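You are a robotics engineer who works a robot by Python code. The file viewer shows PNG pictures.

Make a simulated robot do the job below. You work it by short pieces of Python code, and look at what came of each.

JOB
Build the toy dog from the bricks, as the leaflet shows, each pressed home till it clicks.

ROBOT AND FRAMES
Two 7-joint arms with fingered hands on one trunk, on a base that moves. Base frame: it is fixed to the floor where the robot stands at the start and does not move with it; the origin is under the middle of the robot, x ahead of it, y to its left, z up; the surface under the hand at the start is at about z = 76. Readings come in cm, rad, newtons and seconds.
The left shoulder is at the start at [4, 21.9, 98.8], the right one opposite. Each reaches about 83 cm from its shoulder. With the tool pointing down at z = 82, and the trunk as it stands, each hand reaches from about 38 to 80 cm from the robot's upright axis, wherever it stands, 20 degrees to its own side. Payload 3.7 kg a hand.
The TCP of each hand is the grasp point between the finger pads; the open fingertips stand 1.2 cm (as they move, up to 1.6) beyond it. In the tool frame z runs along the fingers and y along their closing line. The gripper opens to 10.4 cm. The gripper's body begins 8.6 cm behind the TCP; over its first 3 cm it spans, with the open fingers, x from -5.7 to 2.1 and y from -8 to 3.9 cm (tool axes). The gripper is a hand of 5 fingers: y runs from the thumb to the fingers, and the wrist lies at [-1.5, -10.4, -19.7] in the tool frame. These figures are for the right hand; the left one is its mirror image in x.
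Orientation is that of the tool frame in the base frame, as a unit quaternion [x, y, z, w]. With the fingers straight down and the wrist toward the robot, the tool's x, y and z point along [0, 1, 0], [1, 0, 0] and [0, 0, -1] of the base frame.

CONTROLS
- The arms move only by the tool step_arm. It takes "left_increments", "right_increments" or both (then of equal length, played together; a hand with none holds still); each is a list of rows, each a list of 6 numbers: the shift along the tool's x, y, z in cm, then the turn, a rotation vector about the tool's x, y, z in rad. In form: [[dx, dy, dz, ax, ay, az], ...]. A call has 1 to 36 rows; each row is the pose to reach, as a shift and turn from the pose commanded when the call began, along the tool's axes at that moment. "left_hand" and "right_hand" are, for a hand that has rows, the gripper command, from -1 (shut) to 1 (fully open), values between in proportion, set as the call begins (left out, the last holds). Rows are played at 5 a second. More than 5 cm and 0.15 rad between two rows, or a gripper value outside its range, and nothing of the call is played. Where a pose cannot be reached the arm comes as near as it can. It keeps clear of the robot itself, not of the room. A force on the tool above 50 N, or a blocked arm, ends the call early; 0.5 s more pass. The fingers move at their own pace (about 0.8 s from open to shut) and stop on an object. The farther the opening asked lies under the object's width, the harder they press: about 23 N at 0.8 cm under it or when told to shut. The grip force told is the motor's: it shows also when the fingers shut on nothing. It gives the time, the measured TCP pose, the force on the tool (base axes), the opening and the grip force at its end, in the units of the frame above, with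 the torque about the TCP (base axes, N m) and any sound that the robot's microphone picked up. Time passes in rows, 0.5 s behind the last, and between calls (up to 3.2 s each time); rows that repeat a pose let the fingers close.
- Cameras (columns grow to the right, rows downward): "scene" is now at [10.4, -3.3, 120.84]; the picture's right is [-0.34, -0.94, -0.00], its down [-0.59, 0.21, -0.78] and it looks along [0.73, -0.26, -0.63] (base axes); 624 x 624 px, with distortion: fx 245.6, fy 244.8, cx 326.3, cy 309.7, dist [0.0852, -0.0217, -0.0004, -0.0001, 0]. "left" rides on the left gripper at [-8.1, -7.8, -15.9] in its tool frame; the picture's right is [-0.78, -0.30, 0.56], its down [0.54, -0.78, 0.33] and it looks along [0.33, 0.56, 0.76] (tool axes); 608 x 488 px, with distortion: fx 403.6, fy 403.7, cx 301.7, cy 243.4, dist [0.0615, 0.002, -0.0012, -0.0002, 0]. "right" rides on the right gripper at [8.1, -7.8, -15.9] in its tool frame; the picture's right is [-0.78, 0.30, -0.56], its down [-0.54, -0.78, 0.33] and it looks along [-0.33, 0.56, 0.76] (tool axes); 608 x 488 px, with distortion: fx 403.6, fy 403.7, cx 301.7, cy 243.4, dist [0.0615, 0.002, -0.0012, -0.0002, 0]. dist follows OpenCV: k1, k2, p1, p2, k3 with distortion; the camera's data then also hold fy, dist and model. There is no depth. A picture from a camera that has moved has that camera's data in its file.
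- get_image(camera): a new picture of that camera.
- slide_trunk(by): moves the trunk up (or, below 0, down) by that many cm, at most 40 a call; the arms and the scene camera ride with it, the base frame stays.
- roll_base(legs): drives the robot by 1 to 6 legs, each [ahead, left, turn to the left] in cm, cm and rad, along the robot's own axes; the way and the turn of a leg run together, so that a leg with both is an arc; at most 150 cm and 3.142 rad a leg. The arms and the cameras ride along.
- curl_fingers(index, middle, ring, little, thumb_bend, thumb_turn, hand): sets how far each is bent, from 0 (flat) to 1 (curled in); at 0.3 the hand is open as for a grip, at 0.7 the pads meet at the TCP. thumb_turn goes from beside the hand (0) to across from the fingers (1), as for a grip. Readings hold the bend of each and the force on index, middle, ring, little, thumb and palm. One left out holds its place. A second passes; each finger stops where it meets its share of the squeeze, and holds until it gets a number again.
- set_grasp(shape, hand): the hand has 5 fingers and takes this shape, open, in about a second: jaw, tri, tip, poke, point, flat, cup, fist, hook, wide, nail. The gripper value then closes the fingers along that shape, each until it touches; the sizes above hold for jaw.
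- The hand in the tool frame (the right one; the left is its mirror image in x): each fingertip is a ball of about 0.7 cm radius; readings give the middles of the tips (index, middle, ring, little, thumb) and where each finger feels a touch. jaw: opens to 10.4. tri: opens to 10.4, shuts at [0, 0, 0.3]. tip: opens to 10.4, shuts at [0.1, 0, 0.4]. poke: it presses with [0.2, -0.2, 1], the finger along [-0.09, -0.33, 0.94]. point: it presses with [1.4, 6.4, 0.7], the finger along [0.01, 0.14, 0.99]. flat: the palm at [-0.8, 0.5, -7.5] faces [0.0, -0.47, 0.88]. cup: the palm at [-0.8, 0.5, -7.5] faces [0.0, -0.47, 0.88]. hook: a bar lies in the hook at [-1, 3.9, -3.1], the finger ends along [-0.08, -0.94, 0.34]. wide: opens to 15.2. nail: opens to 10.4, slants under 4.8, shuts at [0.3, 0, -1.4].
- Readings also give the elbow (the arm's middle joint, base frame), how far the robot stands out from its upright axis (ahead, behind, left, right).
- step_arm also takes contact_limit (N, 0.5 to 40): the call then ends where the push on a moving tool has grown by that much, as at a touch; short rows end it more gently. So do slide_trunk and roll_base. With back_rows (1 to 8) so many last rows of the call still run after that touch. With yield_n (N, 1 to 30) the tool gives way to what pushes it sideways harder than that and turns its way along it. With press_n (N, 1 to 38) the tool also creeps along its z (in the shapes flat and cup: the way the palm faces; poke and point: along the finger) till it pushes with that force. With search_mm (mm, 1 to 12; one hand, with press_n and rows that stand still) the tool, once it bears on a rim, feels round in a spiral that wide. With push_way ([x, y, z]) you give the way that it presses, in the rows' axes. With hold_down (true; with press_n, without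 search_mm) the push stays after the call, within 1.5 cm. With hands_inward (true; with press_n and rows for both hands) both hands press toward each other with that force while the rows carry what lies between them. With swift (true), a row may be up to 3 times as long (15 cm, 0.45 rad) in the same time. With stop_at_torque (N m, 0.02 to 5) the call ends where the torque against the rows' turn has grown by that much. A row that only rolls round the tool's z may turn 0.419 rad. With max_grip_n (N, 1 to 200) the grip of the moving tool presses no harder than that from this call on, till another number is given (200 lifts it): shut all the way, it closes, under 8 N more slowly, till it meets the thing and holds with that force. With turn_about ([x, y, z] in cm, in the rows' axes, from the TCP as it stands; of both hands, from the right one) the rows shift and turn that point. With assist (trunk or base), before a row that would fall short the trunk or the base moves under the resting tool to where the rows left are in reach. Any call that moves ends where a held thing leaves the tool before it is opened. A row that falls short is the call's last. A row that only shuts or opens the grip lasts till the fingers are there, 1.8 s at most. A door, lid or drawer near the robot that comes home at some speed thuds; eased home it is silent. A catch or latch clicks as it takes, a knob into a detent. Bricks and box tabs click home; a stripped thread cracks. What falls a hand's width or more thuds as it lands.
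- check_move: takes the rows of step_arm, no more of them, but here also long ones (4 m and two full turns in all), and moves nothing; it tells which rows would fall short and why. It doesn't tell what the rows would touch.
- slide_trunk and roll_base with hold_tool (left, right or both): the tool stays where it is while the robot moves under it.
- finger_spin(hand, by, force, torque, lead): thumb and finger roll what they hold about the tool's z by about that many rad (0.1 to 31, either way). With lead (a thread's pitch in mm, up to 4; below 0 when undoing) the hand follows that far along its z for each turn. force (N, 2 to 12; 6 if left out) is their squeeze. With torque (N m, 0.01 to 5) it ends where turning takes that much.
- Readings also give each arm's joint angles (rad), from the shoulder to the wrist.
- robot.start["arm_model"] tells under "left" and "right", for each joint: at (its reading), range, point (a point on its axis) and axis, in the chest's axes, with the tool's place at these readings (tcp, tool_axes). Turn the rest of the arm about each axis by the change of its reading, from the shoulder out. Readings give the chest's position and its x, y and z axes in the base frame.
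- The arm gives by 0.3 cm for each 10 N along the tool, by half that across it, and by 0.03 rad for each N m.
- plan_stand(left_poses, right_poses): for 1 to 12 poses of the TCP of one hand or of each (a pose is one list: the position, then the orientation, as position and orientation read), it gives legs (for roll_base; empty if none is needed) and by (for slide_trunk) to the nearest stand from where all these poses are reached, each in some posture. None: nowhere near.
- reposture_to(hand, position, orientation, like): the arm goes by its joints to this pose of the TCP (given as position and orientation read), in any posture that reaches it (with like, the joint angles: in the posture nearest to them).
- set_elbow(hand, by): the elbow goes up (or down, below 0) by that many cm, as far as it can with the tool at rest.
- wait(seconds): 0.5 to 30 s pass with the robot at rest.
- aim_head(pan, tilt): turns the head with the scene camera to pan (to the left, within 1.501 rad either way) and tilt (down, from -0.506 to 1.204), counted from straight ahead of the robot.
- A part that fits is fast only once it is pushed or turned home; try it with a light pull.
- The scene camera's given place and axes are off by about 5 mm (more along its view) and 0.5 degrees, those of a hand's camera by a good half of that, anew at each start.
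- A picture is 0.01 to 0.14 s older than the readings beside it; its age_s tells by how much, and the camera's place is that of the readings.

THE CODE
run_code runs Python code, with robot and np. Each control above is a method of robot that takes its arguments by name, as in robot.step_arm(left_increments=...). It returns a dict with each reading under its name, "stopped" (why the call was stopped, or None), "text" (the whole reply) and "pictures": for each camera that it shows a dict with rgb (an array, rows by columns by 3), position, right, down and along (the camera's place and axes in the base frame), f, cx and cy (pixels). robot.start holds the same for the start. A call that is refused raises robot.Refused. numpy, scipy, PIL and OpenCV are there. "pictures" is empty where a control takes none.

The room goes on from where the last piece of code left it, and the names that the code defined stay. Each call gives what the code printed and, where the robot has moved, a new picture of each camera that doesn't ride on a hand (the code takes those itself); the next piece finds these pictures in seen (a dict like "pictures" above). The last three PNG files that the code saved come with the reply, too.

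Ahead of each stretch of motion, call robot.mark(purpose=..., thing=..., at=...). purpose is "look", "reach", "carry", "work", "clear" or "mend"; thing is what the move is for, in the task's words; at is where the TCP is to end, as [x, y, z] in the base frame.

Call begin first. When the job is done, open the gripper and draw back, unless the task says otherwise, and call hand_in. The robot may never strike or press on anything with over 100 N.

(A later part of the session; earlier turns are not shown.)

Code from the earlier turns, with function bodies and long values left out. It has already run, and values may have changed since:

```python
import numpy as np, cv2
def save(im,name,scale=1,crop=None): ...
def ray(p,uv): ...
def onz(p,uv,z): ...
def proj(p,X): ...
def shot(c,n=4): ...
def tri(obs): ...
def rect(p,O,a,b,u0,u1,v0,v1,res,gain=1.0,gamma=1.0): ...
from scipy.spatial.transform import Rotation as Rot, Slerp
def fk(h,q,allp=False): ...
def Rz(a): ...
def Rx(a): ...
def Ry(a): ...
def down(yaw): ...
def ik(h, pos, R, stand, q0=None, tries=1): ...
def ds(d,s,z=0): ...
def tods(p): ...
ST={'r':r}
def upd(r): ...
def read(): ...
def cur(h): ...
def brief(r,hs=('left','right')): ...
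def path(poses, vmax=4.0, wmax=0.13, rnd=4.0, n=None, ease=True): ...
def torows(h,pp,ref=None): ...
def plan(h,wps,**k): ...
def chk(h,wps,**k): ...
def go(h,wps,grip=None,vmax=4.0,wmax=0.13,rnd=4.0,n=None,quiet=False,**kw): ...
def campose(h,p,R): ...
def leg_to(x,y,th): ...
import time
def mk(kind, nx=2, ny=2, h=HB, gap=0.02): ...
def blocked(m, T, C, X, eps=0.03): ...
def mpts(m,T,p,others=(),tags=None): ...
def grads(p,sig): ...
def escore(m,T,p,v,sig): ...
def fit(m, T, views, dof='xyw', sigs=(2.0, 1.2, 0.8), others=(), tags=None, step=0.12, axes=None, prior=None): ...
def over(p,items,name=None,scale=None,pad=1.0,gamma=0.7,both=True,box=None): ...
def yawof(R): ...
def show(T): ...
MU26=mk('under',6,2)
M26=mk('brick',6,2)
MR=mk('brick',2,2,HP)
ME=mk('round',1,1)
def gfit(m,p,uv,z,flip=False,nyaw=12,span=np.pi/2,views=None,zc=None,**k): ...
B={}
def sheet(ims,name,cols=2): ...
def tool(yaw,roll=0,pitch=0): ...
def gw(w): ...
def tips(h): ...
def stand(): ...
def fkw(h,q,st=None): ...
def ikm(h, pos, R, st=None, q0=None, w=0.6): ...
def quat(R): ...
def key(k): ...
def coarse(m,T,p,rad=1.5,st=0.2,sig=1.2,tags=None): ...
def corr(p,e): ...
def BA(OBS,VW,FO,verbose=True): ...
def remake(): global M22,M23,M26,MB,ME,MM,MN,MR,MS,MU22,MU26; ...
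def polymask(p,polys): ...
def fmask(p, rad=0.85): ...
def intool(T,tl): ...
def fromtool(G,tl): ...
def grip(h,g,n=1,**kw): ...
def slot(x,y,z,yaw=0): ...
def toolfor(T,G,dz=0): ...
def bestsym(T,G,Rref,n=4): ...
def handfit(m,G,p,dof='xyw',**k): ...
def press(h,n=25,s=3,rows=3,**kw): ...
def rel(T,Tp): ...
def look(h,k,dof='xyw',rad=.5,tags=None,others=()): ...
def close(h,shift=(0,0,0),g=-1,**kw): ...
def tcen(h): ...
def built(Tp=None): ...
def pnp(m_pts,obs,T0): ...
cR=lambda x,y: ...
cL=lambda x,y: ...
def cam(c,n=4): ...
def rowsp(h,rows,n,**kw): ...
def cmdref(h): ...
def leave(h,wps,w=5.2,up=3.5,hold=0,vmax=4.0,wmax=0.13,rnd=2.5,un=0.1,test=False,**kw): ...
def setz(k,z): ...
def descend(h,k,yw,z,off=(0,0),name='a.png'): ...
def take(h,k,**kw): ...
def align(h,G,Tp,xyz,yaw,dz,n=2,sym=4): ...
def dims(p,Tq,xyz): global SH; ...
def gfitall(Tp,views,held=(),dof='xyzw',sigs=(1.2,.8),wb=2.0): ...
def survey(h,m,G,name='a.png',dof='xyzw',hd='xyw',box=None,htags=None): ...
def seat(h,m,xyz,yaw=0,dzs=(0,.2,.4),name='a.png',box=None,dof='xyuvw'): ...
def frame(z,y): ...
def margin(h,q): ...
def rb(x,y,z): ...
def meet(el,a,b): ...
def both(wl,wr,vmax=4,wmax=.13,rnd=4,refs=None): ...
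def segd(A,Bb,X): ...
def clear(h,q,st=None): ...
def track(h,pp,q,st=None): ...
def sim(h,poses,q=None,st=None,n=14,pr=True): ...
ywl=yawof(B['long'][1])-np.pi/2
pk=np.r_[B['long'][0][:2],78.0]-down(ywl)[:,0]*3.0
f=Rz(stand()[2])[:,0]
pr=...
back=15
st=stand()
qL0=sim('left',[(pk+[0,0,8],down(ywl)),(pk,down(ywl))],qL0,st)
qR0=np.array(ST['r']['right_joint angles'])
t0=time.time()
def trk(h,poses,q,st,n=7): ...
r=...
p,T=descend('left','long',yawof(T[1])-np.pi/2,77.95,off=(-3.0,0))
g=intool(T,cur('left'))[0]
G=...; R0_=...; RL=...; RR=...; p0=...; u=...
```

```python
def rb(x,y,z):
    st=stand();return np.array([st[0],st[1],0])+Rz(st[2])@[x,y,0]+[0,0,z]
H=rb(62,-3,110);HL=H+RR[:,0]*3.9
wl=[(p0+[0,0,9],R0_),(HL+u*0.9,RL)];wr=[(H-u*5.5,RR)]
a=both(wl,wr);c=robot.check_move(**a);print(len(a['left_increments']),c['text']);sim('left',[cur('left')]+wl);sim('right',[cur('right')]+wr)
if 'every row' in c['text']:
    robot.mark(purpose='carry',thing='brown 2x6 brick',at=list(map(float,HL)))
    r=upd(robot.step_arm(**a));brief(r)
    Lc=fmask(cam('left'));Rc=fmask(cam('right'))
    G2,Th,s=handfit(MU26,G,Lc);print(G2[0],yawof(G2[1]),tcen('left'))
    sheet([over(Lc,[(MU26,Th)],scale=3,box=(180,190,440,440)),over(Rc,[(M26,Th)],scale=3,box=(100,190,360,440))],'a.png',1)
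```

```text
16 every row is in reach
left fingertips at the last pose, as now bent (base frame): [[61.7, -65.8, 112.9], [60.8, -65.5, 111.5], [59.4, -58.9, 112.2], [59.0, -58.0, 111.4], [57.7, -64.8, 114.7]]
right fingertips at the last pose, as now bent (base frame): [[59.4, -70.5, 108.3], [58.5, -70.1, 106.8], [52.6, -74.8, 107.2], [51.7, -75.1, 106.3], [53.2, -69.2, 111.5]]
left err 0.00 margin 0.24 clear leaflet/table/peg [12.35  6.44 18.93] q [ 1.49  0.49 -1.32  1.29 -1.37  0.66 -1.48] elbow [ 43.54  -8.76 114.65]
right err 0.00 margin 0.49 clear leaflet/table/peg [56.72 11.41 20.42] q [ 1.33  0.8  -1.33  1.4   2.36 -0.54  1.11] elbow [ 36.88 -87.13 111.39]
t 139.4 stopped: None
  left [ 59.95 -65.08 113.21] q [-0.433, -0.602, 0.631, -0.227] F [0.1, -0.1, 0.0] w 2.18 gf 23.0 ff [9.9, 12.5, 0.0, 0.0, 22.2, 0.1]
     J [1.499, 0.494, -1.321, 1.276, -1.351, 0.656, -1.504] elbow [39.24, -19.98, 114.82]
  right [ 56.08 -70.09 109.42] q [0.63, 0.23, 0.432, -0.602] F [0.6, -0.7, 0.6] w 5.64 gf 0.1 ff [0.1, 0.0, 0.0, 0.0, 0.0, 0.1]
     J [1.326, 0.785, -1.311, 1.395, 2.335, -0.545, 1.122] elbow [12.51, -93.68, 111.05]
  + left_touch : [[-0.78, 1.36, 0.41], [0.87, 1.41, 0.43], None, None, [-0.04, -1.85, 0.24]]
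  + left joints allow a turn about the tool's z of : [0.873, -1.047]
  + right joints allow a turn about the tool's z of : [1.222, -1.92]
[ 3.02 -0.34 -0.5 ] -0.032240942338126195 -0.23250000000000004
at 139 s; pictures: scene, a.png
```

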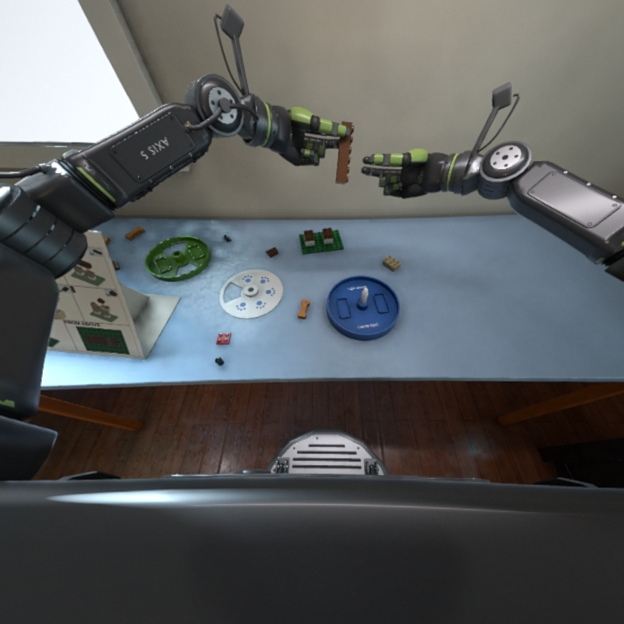

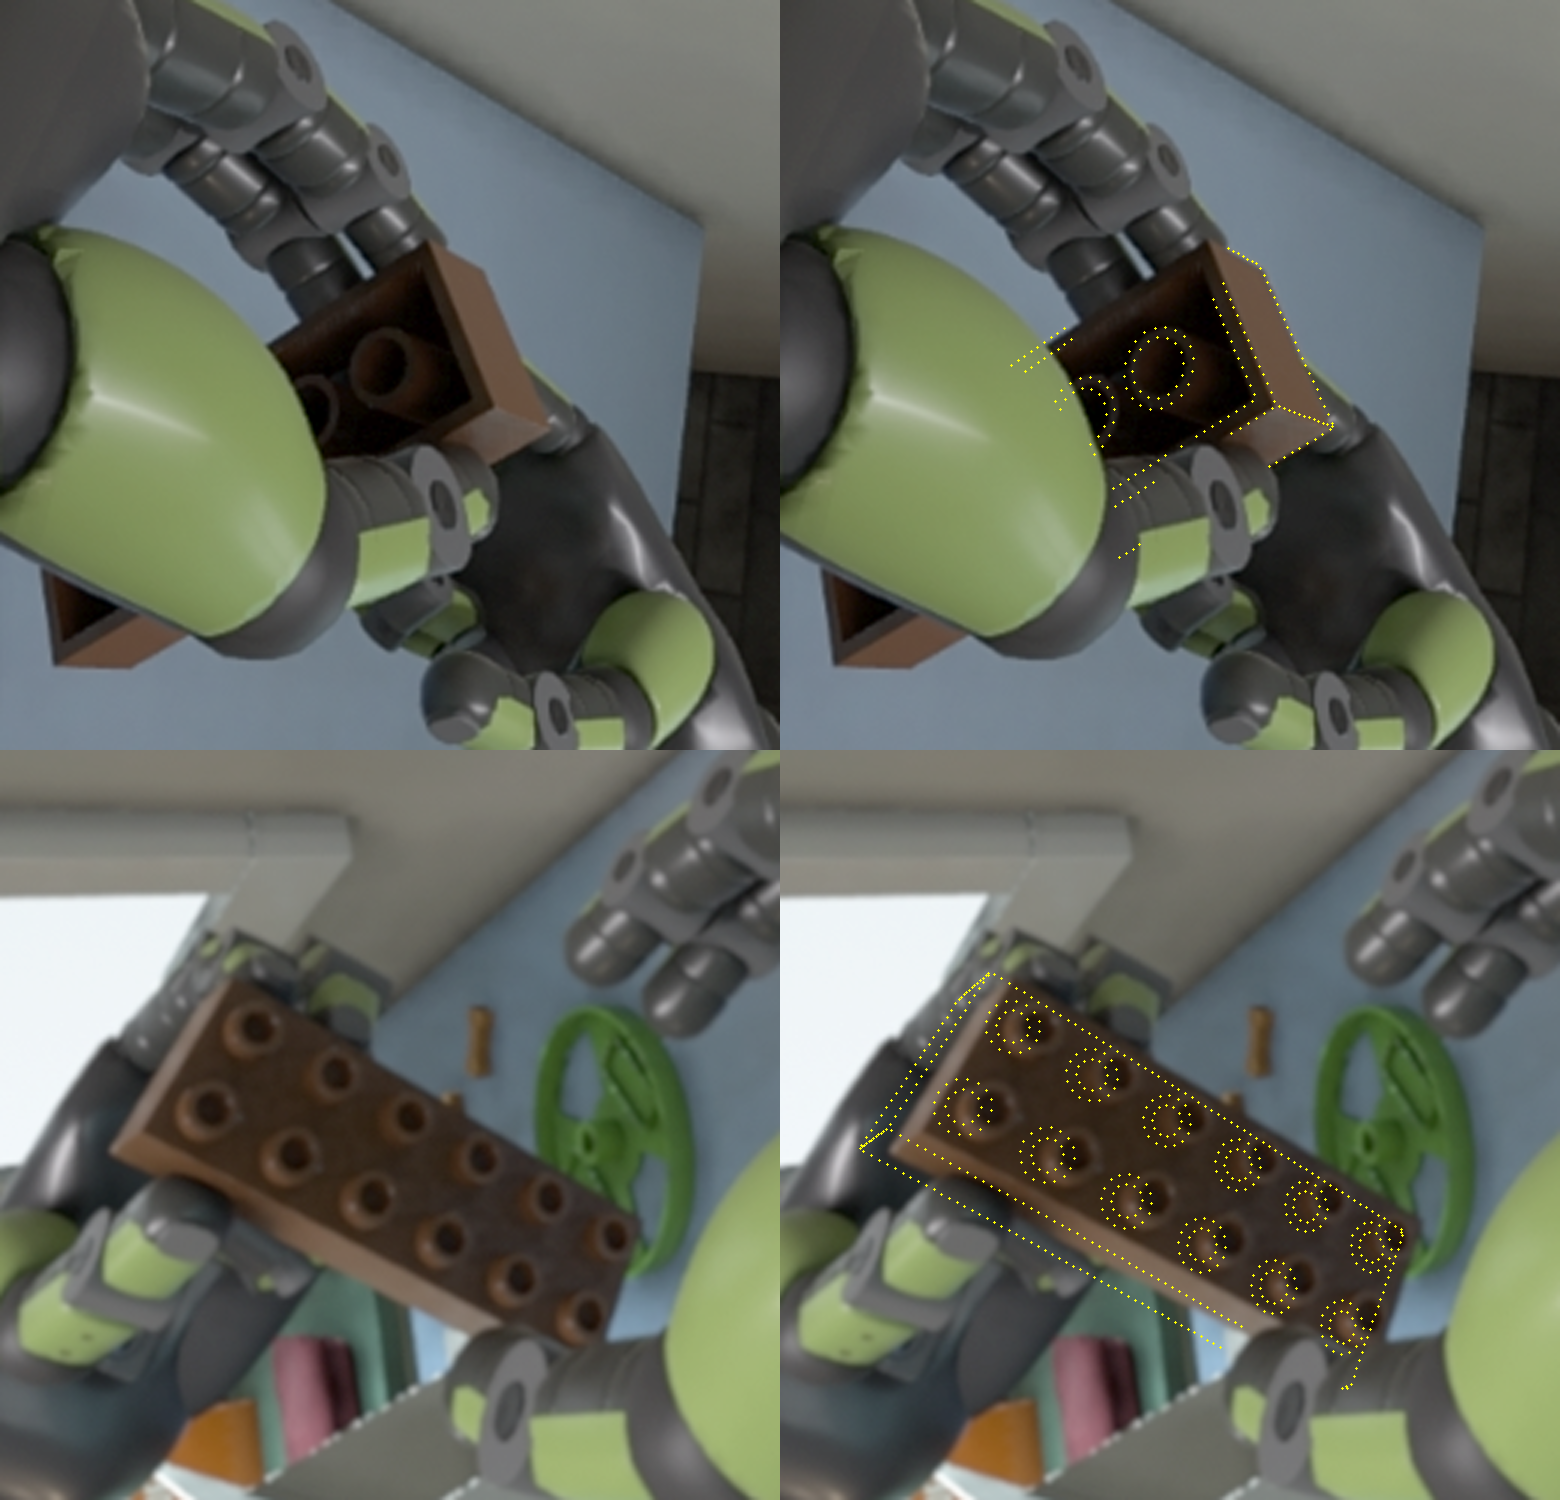

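```python
def coarse3(m,T,p,rad=.6,st=.1,tags=None):
    v=mpts(m,T,p,(),tags);best=(-1,T)
    for a_ in np.arange(-rad,rad+.01,st):
        for b_ in np.arange(-rad,rad+.01,st):
            T2=(T[0]+a_*p['right']+b_*p['down'],T[1]);s=escore(m,T2,p,v,1.2)
            if s>best[0]:best=(s,T2)
    return best[1]
T1=coarse3(M26,Th,Rc);Tb,s=fit(M26,T1,[Rc],'xyzuvw',sigs=(1.5,.8));print('R only',intool(Tb,cur('right'))[0],intool(Th,cur('right'))[0],Rot.from_matrix(cur('right')[1].T@Tb[1]@Th[1].T@cur('right')[1]).as_rotvec()*100,s)
Tb2,s=fit(M26,Tb,[Rc,Lc],'xyzuvw',sigs=(1.2,.8));print('both',intool(Tb2,cur('right'))[0],Rot.from_matrix(cur('right')[1].T@Tb2[1]@Th[1].T@cur('right')[1]).as_rotvec()*100,s)
sheet([over(Lc,[(MU26,Tb2)],scale=3,box=(180,190,440,440)),over(Rc,[(M26,Tb2)],scale=3,box=(100,190,360,440))],'a.png',1)
GR=(np.array([0.9,-0.08,1.42]),np.diag([1.,-1,-1]))
Tg=bestsym(Tb2,GR,cur('right')[1],2);pR,RR2=toolfor(Tg,GR);print(intool((pR,RR2),cur('right'))[0],Rot.from_matrix(cur('right')[1].T@RR2).as_rotvec()*100)
print('left tips in the right tool at the grasp',[intool((cur('left')[0]+cur('left')[1]@t,np.eye(3)),(pR,RR2))[0] for t in tips('left')])
```

```text
R only [0.53 0.1  6.75] [ 0.96 -0.18  6.73] [ 2.24  0.04 -2.77] 0.21611270499833593
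both [0.61 0.05 6.59] [ 1.81  1.48 -3.15] 0.20523514561575787
[-0.32  0.15  5.19] [1.42 1.86 0.39]
left tips in the right tool at the grasp [array([5.07, 1.79, 0.6 ]), array([3.38, 1.81, 0.64]), array([ 1.71, -0.38,  7.7 ]), array([ 0.48, -0.31,  8.09]), array([ 4.25, -2.22,  0.86])]
at 139 s; pictures: a.png
```

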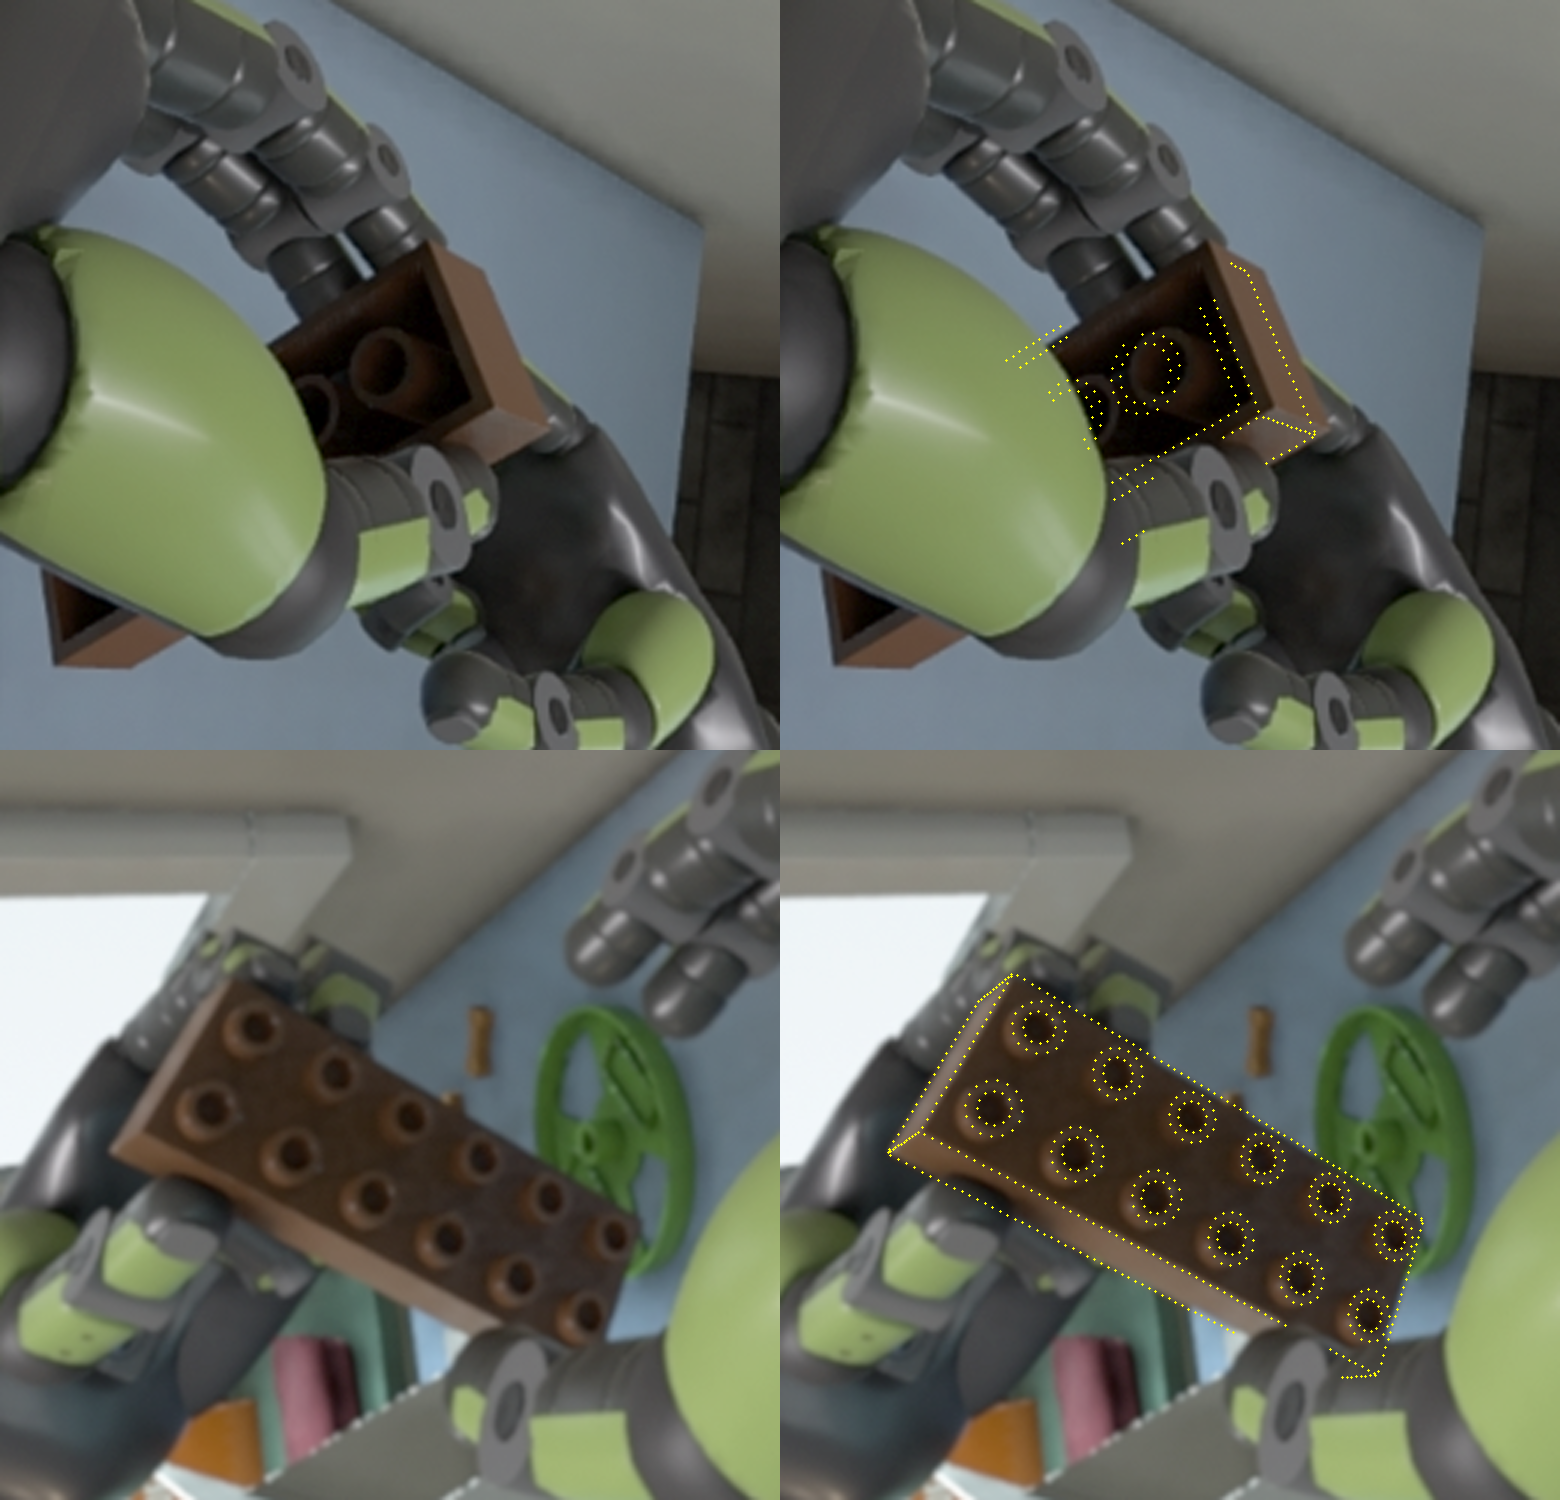

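```python
Tm=((Tb[0]+Tb2[0])/2,Slerp([0,1],Rot.from_matrix([Tb[1],Tb2[1]]))(0.3).as_matrix())
Tg=bestsym(Tm,GR,cur('right')[1],2);pR,RR2=toolfor(Tg,GR)
robot.mark(purpose='reach',thing='brown 2x6 brick',at=list(map(float,pR)))
wp=[(pR-RR2[:,2]*3,RR2),(pR,RR2)];c=chk('right',wp,vmax=1.5,rnd=.5)
if 'every row' in c['text']:
    r=go('right',wp,vmax=1.5,rnd=.5,contact_limit=6)
    Rc=fmask(cam('right'));G2,Tl,s=handfit(M26,intool(Tg,cur('right')),Rc);print('in right',G2[0],yawof(G2[1]))
    G3,Tl3,s=handfit(M26,G2,Rc,'xyzuvw');print('6dof',G3[0],Rot.from_matrix(G3[1]@GR[1].T).as_rotvec()*100)
    over(Rc,[(M26,Tl)],'a.png',scale=3,box=(120,170,420,440))
```

```text
6 rows: every row is in reach
right fingertips at the last pose, as now bent (base frame): [[60.8, -65.4, 108.4], [59.9, -65.0, 106.9], [54.0, -69.7, 107.3], [53.2, -70.0, 106.3], [54.6, -64.2, 111.7]]
t 142.1 stopped: None
  right [ 57.45 -65.01 109.58] q [0.625, 0.228, 0.431, -0.609] F [0.4, -0.7, -0.2] w 5.64 gf 0.0 ff [0.1, 0.0, 0.0, 0.0, 0.0, 0.0]
     J [1.381, 0.693, -1.4, 1.407, 2.304, -0.438, 1.213] elbow [15.37, -92.22, 111.7]
  + left_touch : [[-0.87, 1.33, 0.43], [0.88, 1.4, 0.39], None, None, [0.08, -1.76, 0.28]]
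  + right joints allow a turn about the tool's z of : [1.222, -1.92]
in right [ 0.83 -0.13  1.43] -0.005718746742040997
6dof [ 0.79 -0.07  1.54] [-0.11 -0.2  -0.53]
a.png box 120 170 420 440 scale 3
at 142 s; pictures: scene, a.png
```

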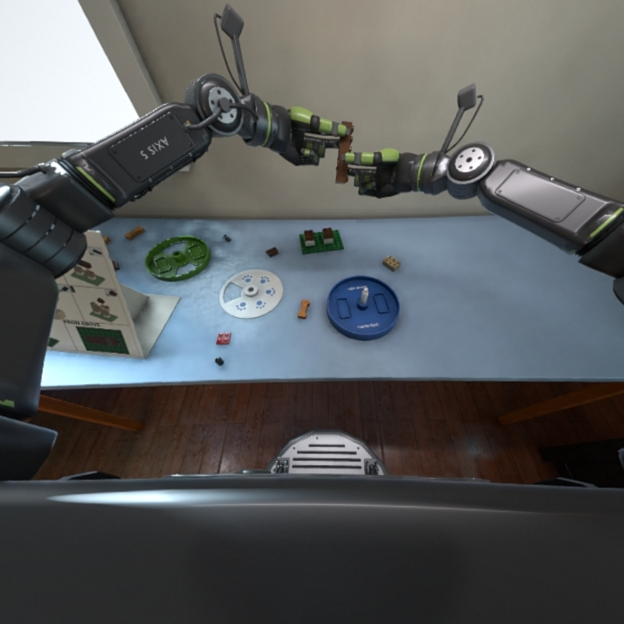

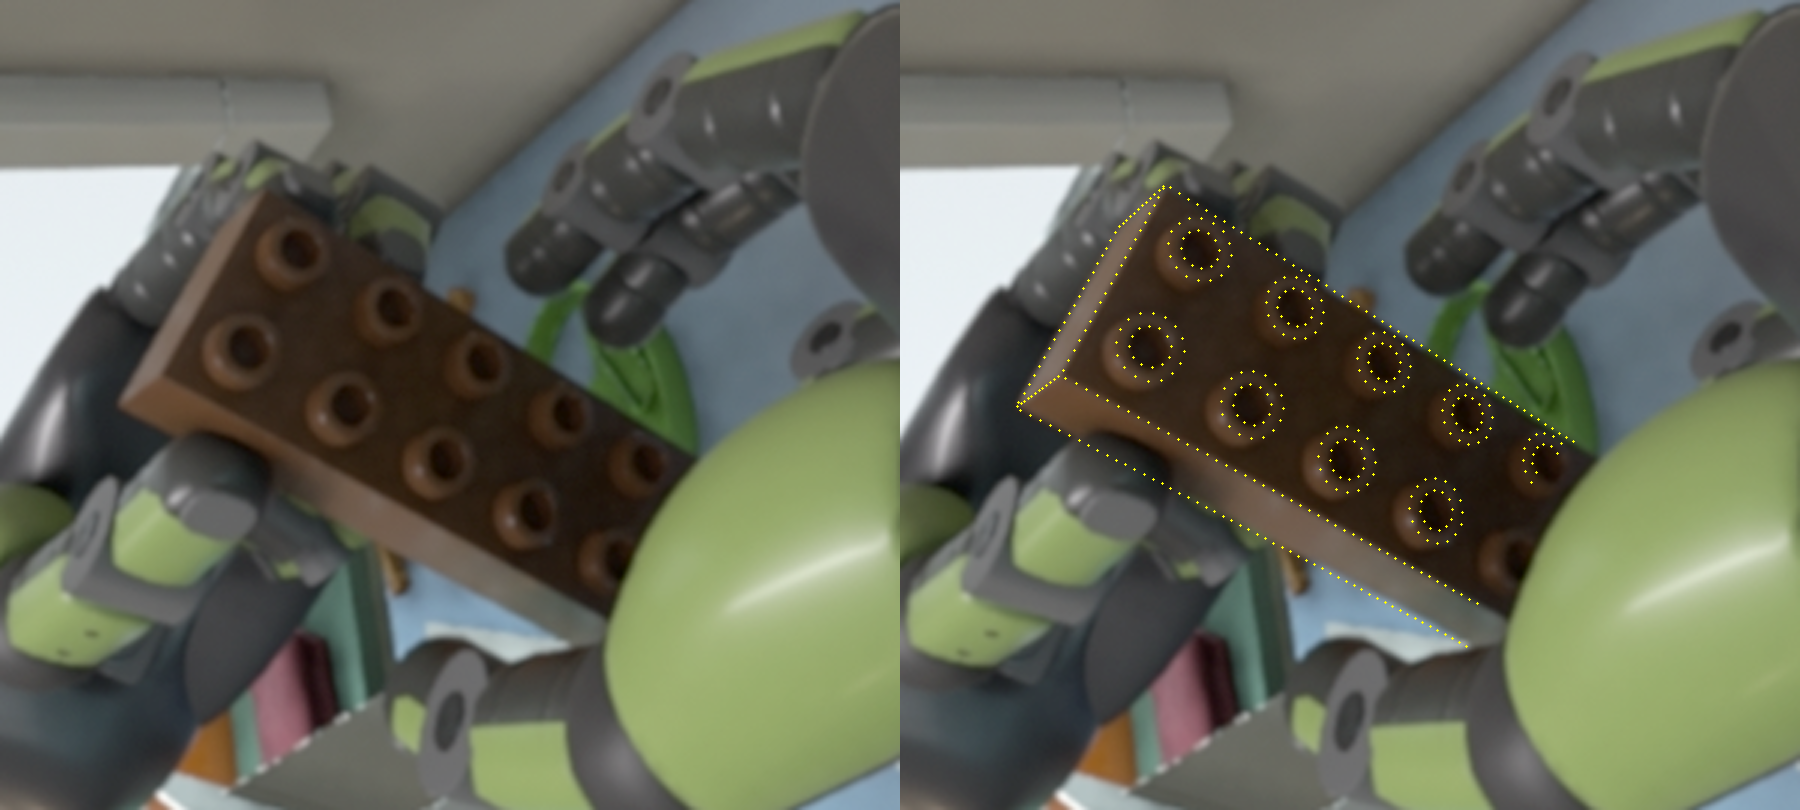

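```python
r=close('right');brief(r,['left'])
if r['right_gripper_force']>15 and 2.0<r['right_gripper_width']<3.3:
    robot.mark(purpose='clear',thing='brown 2x6 brick',at=list(map(float,cur('left')[0]-cur('left')[1][:,2]*6.5)))
    r=upd(robot.step_arm(left_increments=[[0]*6]*4+[[0,0,-z,0,0,0] for z in(1,3,5.3,6.5)],left_hand=gw(5.4)));brief(r)
    Rc=fmask(cam('right'));GLg,Tl,s=handfit(M26,G3,Rc,'xyuvw');print(GLg[0],Rot.from_matrix(GLg[1]@GR[1].T).as_rotvec()*100,tcen('right'))
    over(Rc,[(M26,Tl)],'a.png',scale=3,box=(120,170,420,440))
    pr=np.r_[B['red'][0][:2],76.5]
    for dn in(0,8,14):
        st=stand();st[3]-=dn;D=np.array([0,0,dn]);print('trunk down',dn)
        sim('left',[(cur('left')[0]-D,cur('left')[1]),(pr+[0,0,8],down(-.231)),(pr,down(-.231))],st=st)
```

```text
t 143.7 stopped: None
  right [ 57.45 -65.05 109.59] q [0.625, 0.226, 0.431, -0.61] F [0.2, 0.6, -0.8] w 2.29 gf 23.0 ff [5.4, 7.1, 0.0, 0.1, 12.4, 0.1]
     J [1.381, 0.693, -1.4, 1.407, 2.304, -0.438, 1.213] elbow [15.37, -92.22, 111.7]
  + left_mean force : [-0.41, 0.14, -0.03]
  + left_touch : [[-0.76, 1.39, 0.35], [0.94, 1.37, 0.37], None, None, [-0.02, -1.77, 0.24]]
  + right_mean force : [0.19, 0.13, -0.05]
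  + right_touch : [[0.91, 1.25, 0.37], [-0.91, 1.31, 0.34], None, None, [-0.04, -1.82, 0.23]]
  + right joints allow a turn about the tool's z of : [1.222, -1.92]
t 143.7 stopped: None
  left [ 59.97 -65.04 113.19] q [-0.433, -0.603, 0.63, -0.227] F [-0.9, -0.4, 0.9] w 2.18 gf 23.2 ff [10.2, 12.3, 0.0, 0.0, 22.5, 0.0]
     J [1.501, 0.494, -1.323, 1.276, -1.351, 0.658, -1.503] elbow [39.57, -19.57, 115.01]
  + left_mean force : [-0.41, 0.14, -0.03]
  + left_touch : [[-0.76, 1.39, 0.35], [0.94, 1.37, 0.37], None, None, [-0.02, -1.77, 0.24]]
  + right_mean force : [0.19, 0.13, -0.05]
  + right_touch : [[0.91, 1.25, 0.37], [-0.91, 1.31, 0.34], None, None, [-0.04, -1.82, 0.23]]
  + right joints allow a turn about the tool's z of : [1.222, -1.92]
t 147.1 stopped: None
  left [ 61.72 -58.62 113.97] q [-0.433, -0.602, 0.631, -0.227] F [0.3, -0.2, 0.3] w 5.41 gf 0.1 ff [0.0, 0.0, 0.0, 0.1, 0.1, 0.1]
     J [1.499, 0.623, -1.285, 1.29, -1.216, 0.731, -1.651] elbow [38.46, -15.99, 114.64]
  right [ 57.45 -65.   109.59] q [0.625, 0.226, 0.431, -0.61] F [-0.4, 0.4, 0.2] w 2.05 gf 22.7 ff [11.5, 12.8, 0.0, 0.0, 24.3, 0.0]
     J [1.388, 0.695, -1.401, 1.408, 2.304, -0.44, 1.22] elbow [15.34, -91.8, 111.87]
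  + right_touch : [[0.89, 1.33, 0.4], [-0.86, 1.28, 0.4], None, None, [0.08, -1.74, 0.3]]
  + left joints allow a turn about the tool's z of : [0.873, -1.047]
[ 0.87 -0.09  1.54] [1.75 1.4  1.16] -0.21749999999999992
a.png box 120 170 420 440 scale 3
trunk down 0
left err 0.05 margin 0.05 clear leaflet/table/peg [11.16  1.01 30.23] q [ 0.24  1.08 -0.78  2.15 -2.81  1.11 -2.06] elbow [ 20.2    5.51 100.68]
trunk down 8
left err 0.00 margin 0.13 clear leaflet/table/peg [ 7.06  1.   27.78] q [ 1.33  1.28 -1.8   2.31 -2.61  1.09 -1.75] elbow [ 25.4    8.08 105.09]
trunk down 14
left err 0.00 margin 0.11 clear leaflet/table/peg [ 5.32  1.   24.89] q [ 1.48  1.33 -1.73  2.39 -2.39  1.18 -1.85] elbow [ 24.33   8.58 100.99]
at 147 s; pictures: scene, a.png
```

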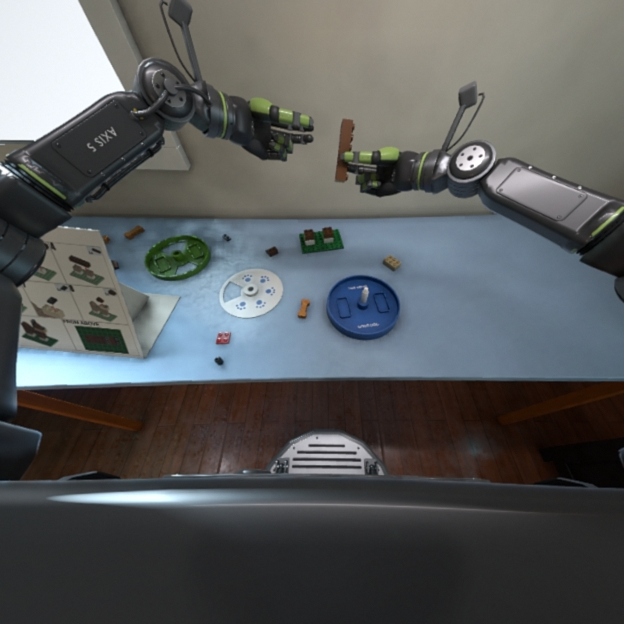

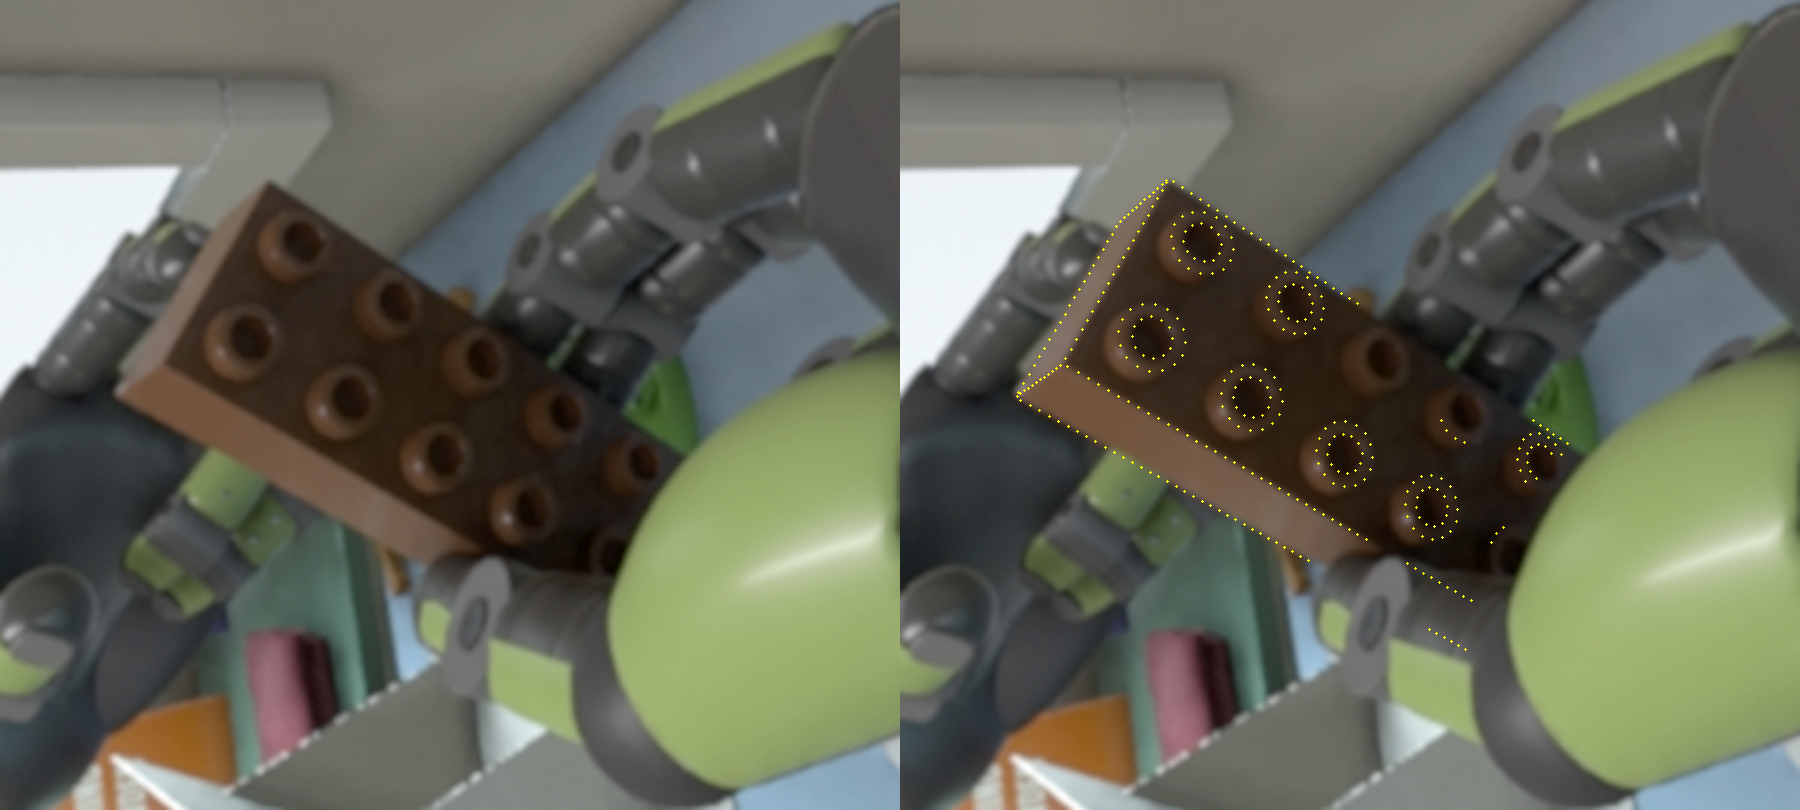

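```python
robot.mark(purpose='reach',thing='red plate',at=list(map(float,pr)))
r=upd(robot.slide_trunk(by=-6))
r=upd(robot.set_grasp(shape='nail',hand='left'));print(tips('left'))
wp=[(pr+[0,0,10],down(-.231)),(pr+[0,0,4.0],down(-.231))];sim('left',[cur('left')]+wp);c=chk('left',wp)
if 'every row' in c['text']:
    r=go('left',wp,grip=gw(4.3));print(tips('left'))
    p,T=look('left','red');over(p,[(MR,T)],'a.png',scale=4,box=(190,190,430,440));B['red']=T
```

```text
[[-0.05  5.68  0.36]
 [ 0.94 -0.43 -4.28]
 [ 2.47 -0.73 -5.52]
 [ 3.61 -0.84 -6.24]
 [ 0.02 -5.86  0.27]]
left err 0.00 margin 0.14 clear leaflet/table/peg [ 8.06  5.   28.92] q [ 1.35  1.3  -1.76  2.34 -2.55  1.12 -1.78] elbow [ 25.01   8.29 107.81]
16 rows: every row is in reach
left fingertips at the last pose, as now bent (base frame): [[49.5, -31.0, 80.2], [43.7, -28.8, 84.9], [43.7, -27.1, 86.0], [43.9, -26.0, 86.7], [38.1, -28.4, 80.3]]
t 153.2 stopped: None
  left [ 43.73 -29.69  80.43] q [0.781, 0.624, 0.001, 0.001] F [-0.4, -0.1, -0.1] w 4.29 gf 0.1 ff [0.1, 0.1, 0.0, 0.1, 0.0, 0.1]
     J [1.36, 1.304, -1.772, 2.339, -2.557, 1.114, -1.77] elbow [25.89, 1.21, 108.21]
  + right_touch : [[0.93, 1.47, 0.41], [-0.9, 1.3, 0.52], None, None, [0.27, -1.83, 0.27]]
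  + left joints allow a turn about the tool's z of : [0.698, -5.411]
[[-0.14  2.78 -1.44]
 [ 0.92 -0.46 -4.7 ]
 [ 2.47 -0.73 -5.52]
 [ 3.67 -0.81 -6.13]
 [-0.03 -3.06 -1.47]]
red [ 43.9  -29.78  76.17] yaw -0.230 tilt [0. 0.] score 0.261 moved [-0.03 -0.12  0.  ] in tool [-0.05  0.17  4.26]
a.png box 190 190 430 440 scale 4
at 153 s; pictures: scene, a.png
```

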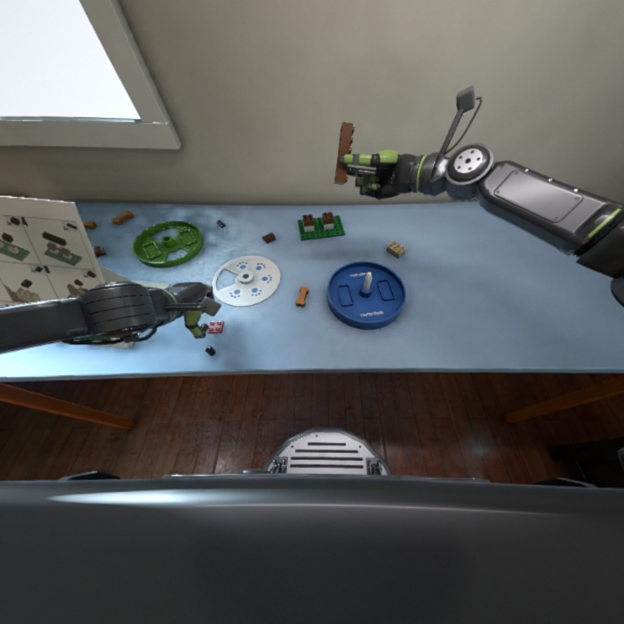

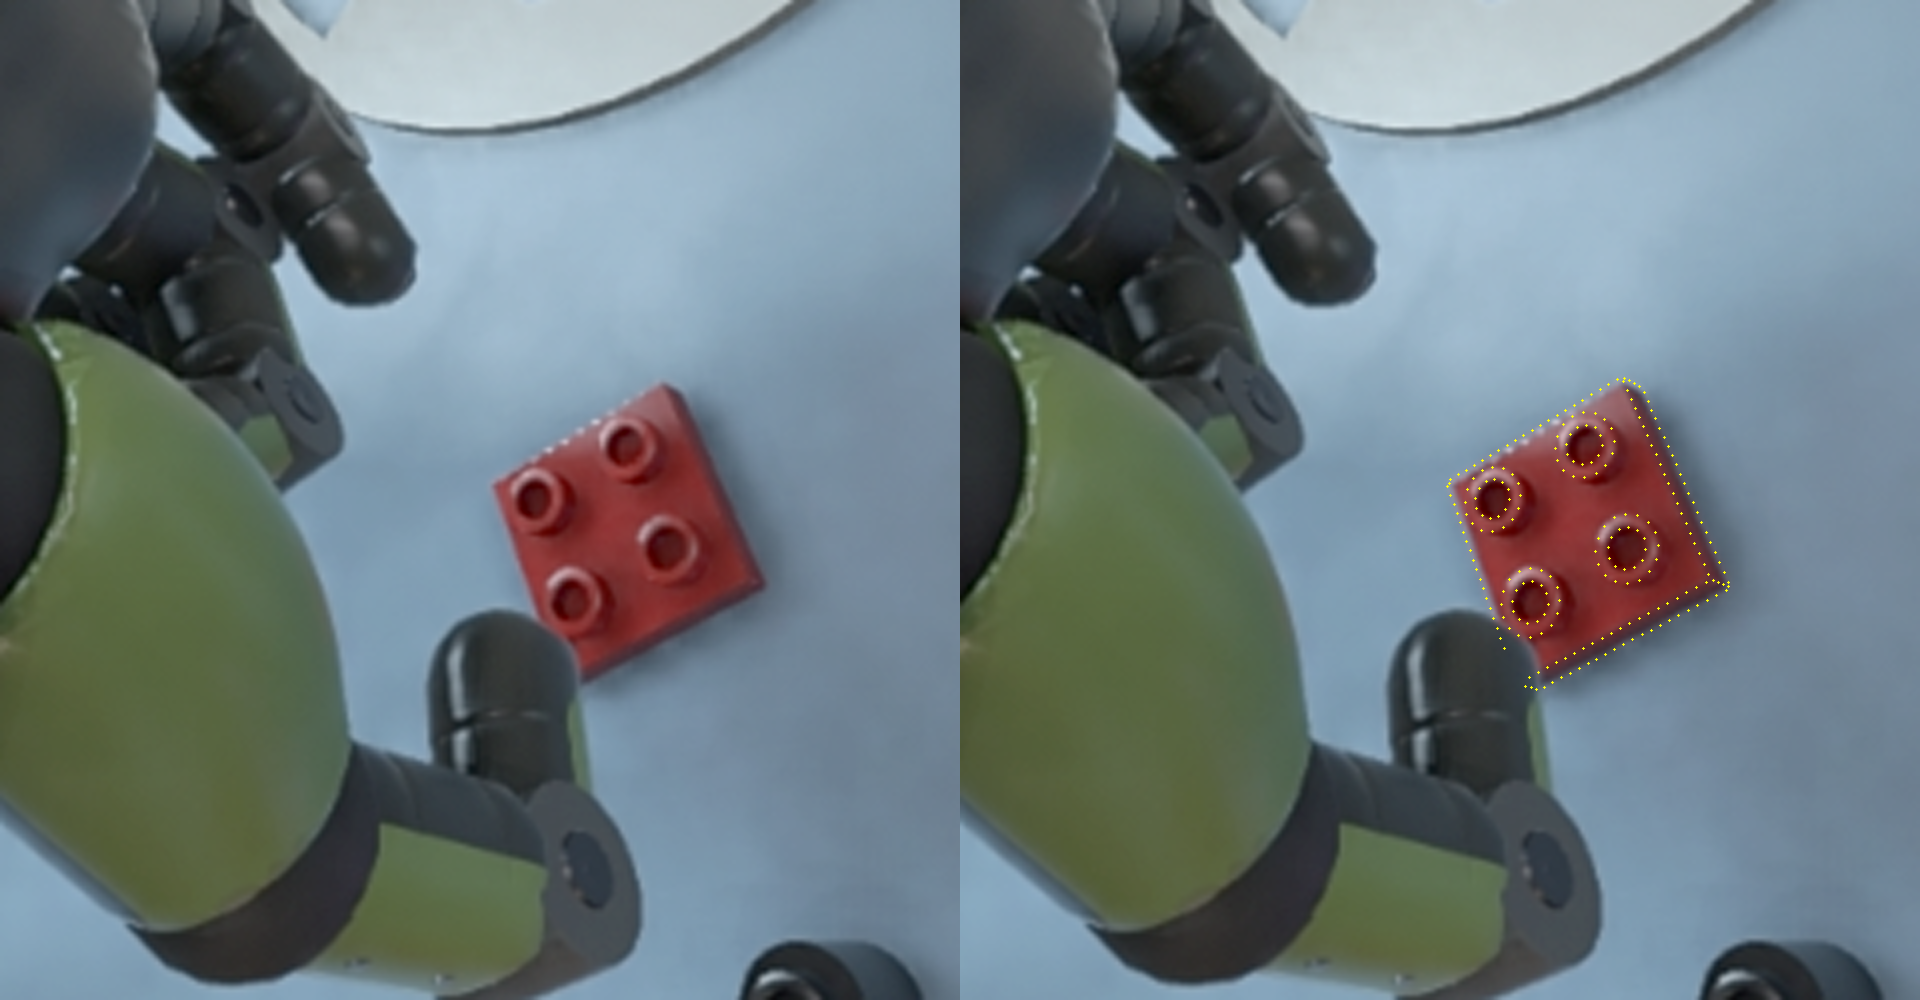

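```python
tl=p['tool'];Ct=tl[1].T@(p['position']-tl[0])
def onx(p,uv,x):
    tl=p['tool'];Ct=tl[1].T@(p['position']-tl[0]);d=tl[1].T@ray(p,uv)[0];return Ct+d*(x-Ct[0])/d[0]
for nm,uv,x in(('joint',(336,407.5),-0.95),('knuckle outline',(350,412),-0.9),('knuckle outline',(343,430),-0.9),('knuckle bottom',(349,400),-0.9),('tip',(316,360),0),('nail',(335,366),-0.3),('index tip',(279,252),-.1)): print(nm,onx(p,uv,x))
T=coarse(ME,B['e1'],p,rad=.6,st=.1);T,s=fit(ME,T,[p],'xy',sigs=(1.2,.8));B['e1']=T;print('e1',show(T),intool(T,tl)[0])
over(p,[(ME,T)],'a.png',scale=4,box=(280,330,450,488))
for y in(1.34,):
    sim('left',[cur('left'),(pr+[0,0,3.5],down(y)),(pr+[0,0,-1],down(y))])
```

```text
joint [-0.95 -5.03 -2.22]
knuckle outline [-0.9  -5.16 -1.13]
knuckle outline [-0.9  -5.79 -2.17]
knuckle bottom [-0.9  -4.69 -0.85]
tip [ 0.   -2.58 -0.71]
nail [-0.3  -2.89  0.27]
index tip [-0.1   3.23 -0.94]
e1 [ 37.47 -28.81  76.17] yaw -0.109 tilt [0. 0.] [-0.52 -6.31  4.24]
a.png box 280 330 450 488 scale 4
left err 0.00 margin 0.05 clear leaflet/table/peg [10.26  0.   23.87] q [ 1.32  0.75 -1.78  1.92 -2.07  1.91 -0.29] elbow [ 38.38  -1.7  104.  ]
at 153 s; pictures: a.png
```

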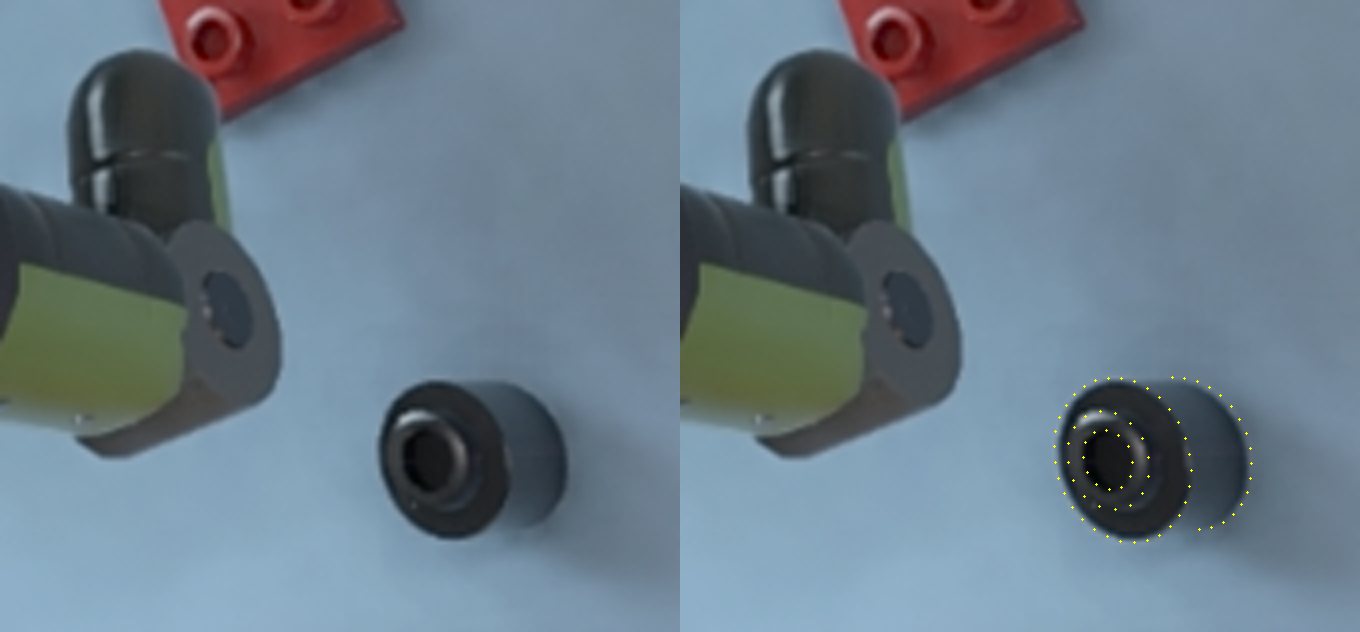

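```python
ywr=yawof(B['red'][1])+np.pi/2;Rr=down(ywr);mid=tips('left')[[0,4]].mean(0);print(mid)
c=np.r_[B['red'][0][:2],0]-Rr@[mid[0],mid[1],0]
wp=[(c+[0,0,79.5],down(ywr-0.7)),(c+[0,0,77.2],Rr)];ck=chk('left',wp,wmax=.14)
if 'every row' in ck['text']:
    r=go('left',wp,wmax=.14)
    p,T=look('left','red');over(p,[(MR,T)],'a.png',scale=4,box=(190,190,430,440));B['red']=T;print(tips('left'))
```

```text
[-0.09 -0.14 -1.46]
13 rows: every row is in reach
left fingertips at the last pose, as now bent (base frame): [[44.7, -27.0, 78.6], [43.0, -29.8, 81.9], [41.4, -29.8, 82.7], [40.3, -29.6, 83.3], [43.4, -32.6, 78.7]]
t 156.3 stopped: None
  left [ 43.88 -29.71  77.23] q [0.117, 0.993, 0.002, 0.001] F [-0.1, -0.1, -0.1] w 4.29 gf 0.1 ff [0.1, 0.1, 0.0, 0.0, 0.0, 0.1]
     J [1.447, 0.754, -1.876, 1.96, -1.983, 1.874, -0.267] elbow [36.63, -11.98, 106.8]
  + right_touch : [[0.99, 1.33, 0.43], [-0.8, 1.25, 0.45], None, None, [0.08, -1.77, 0.28]]
  + left joints allow a turn about the tool's z of : [2.269, -3.84]
red [ 44.16 -29.61  76.17] yaw -0.227 tilt [0. 0.] score 0.237 moved [0.27 0.17 0.  ] in tool [-0.25  0.16  1.06]
a.png box 190 190 430 440 scale 4
[[-0.14  2.78 -1.44]
 [ 0.92 -0.46 -4.7 ]
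 [ 2.47 -0.73 -5.52]
 [ 3.67 -0.81 -6.13]
 [-0.03 -3.06 -1.47]]
at 156 s; pictures: scene, a.png
```

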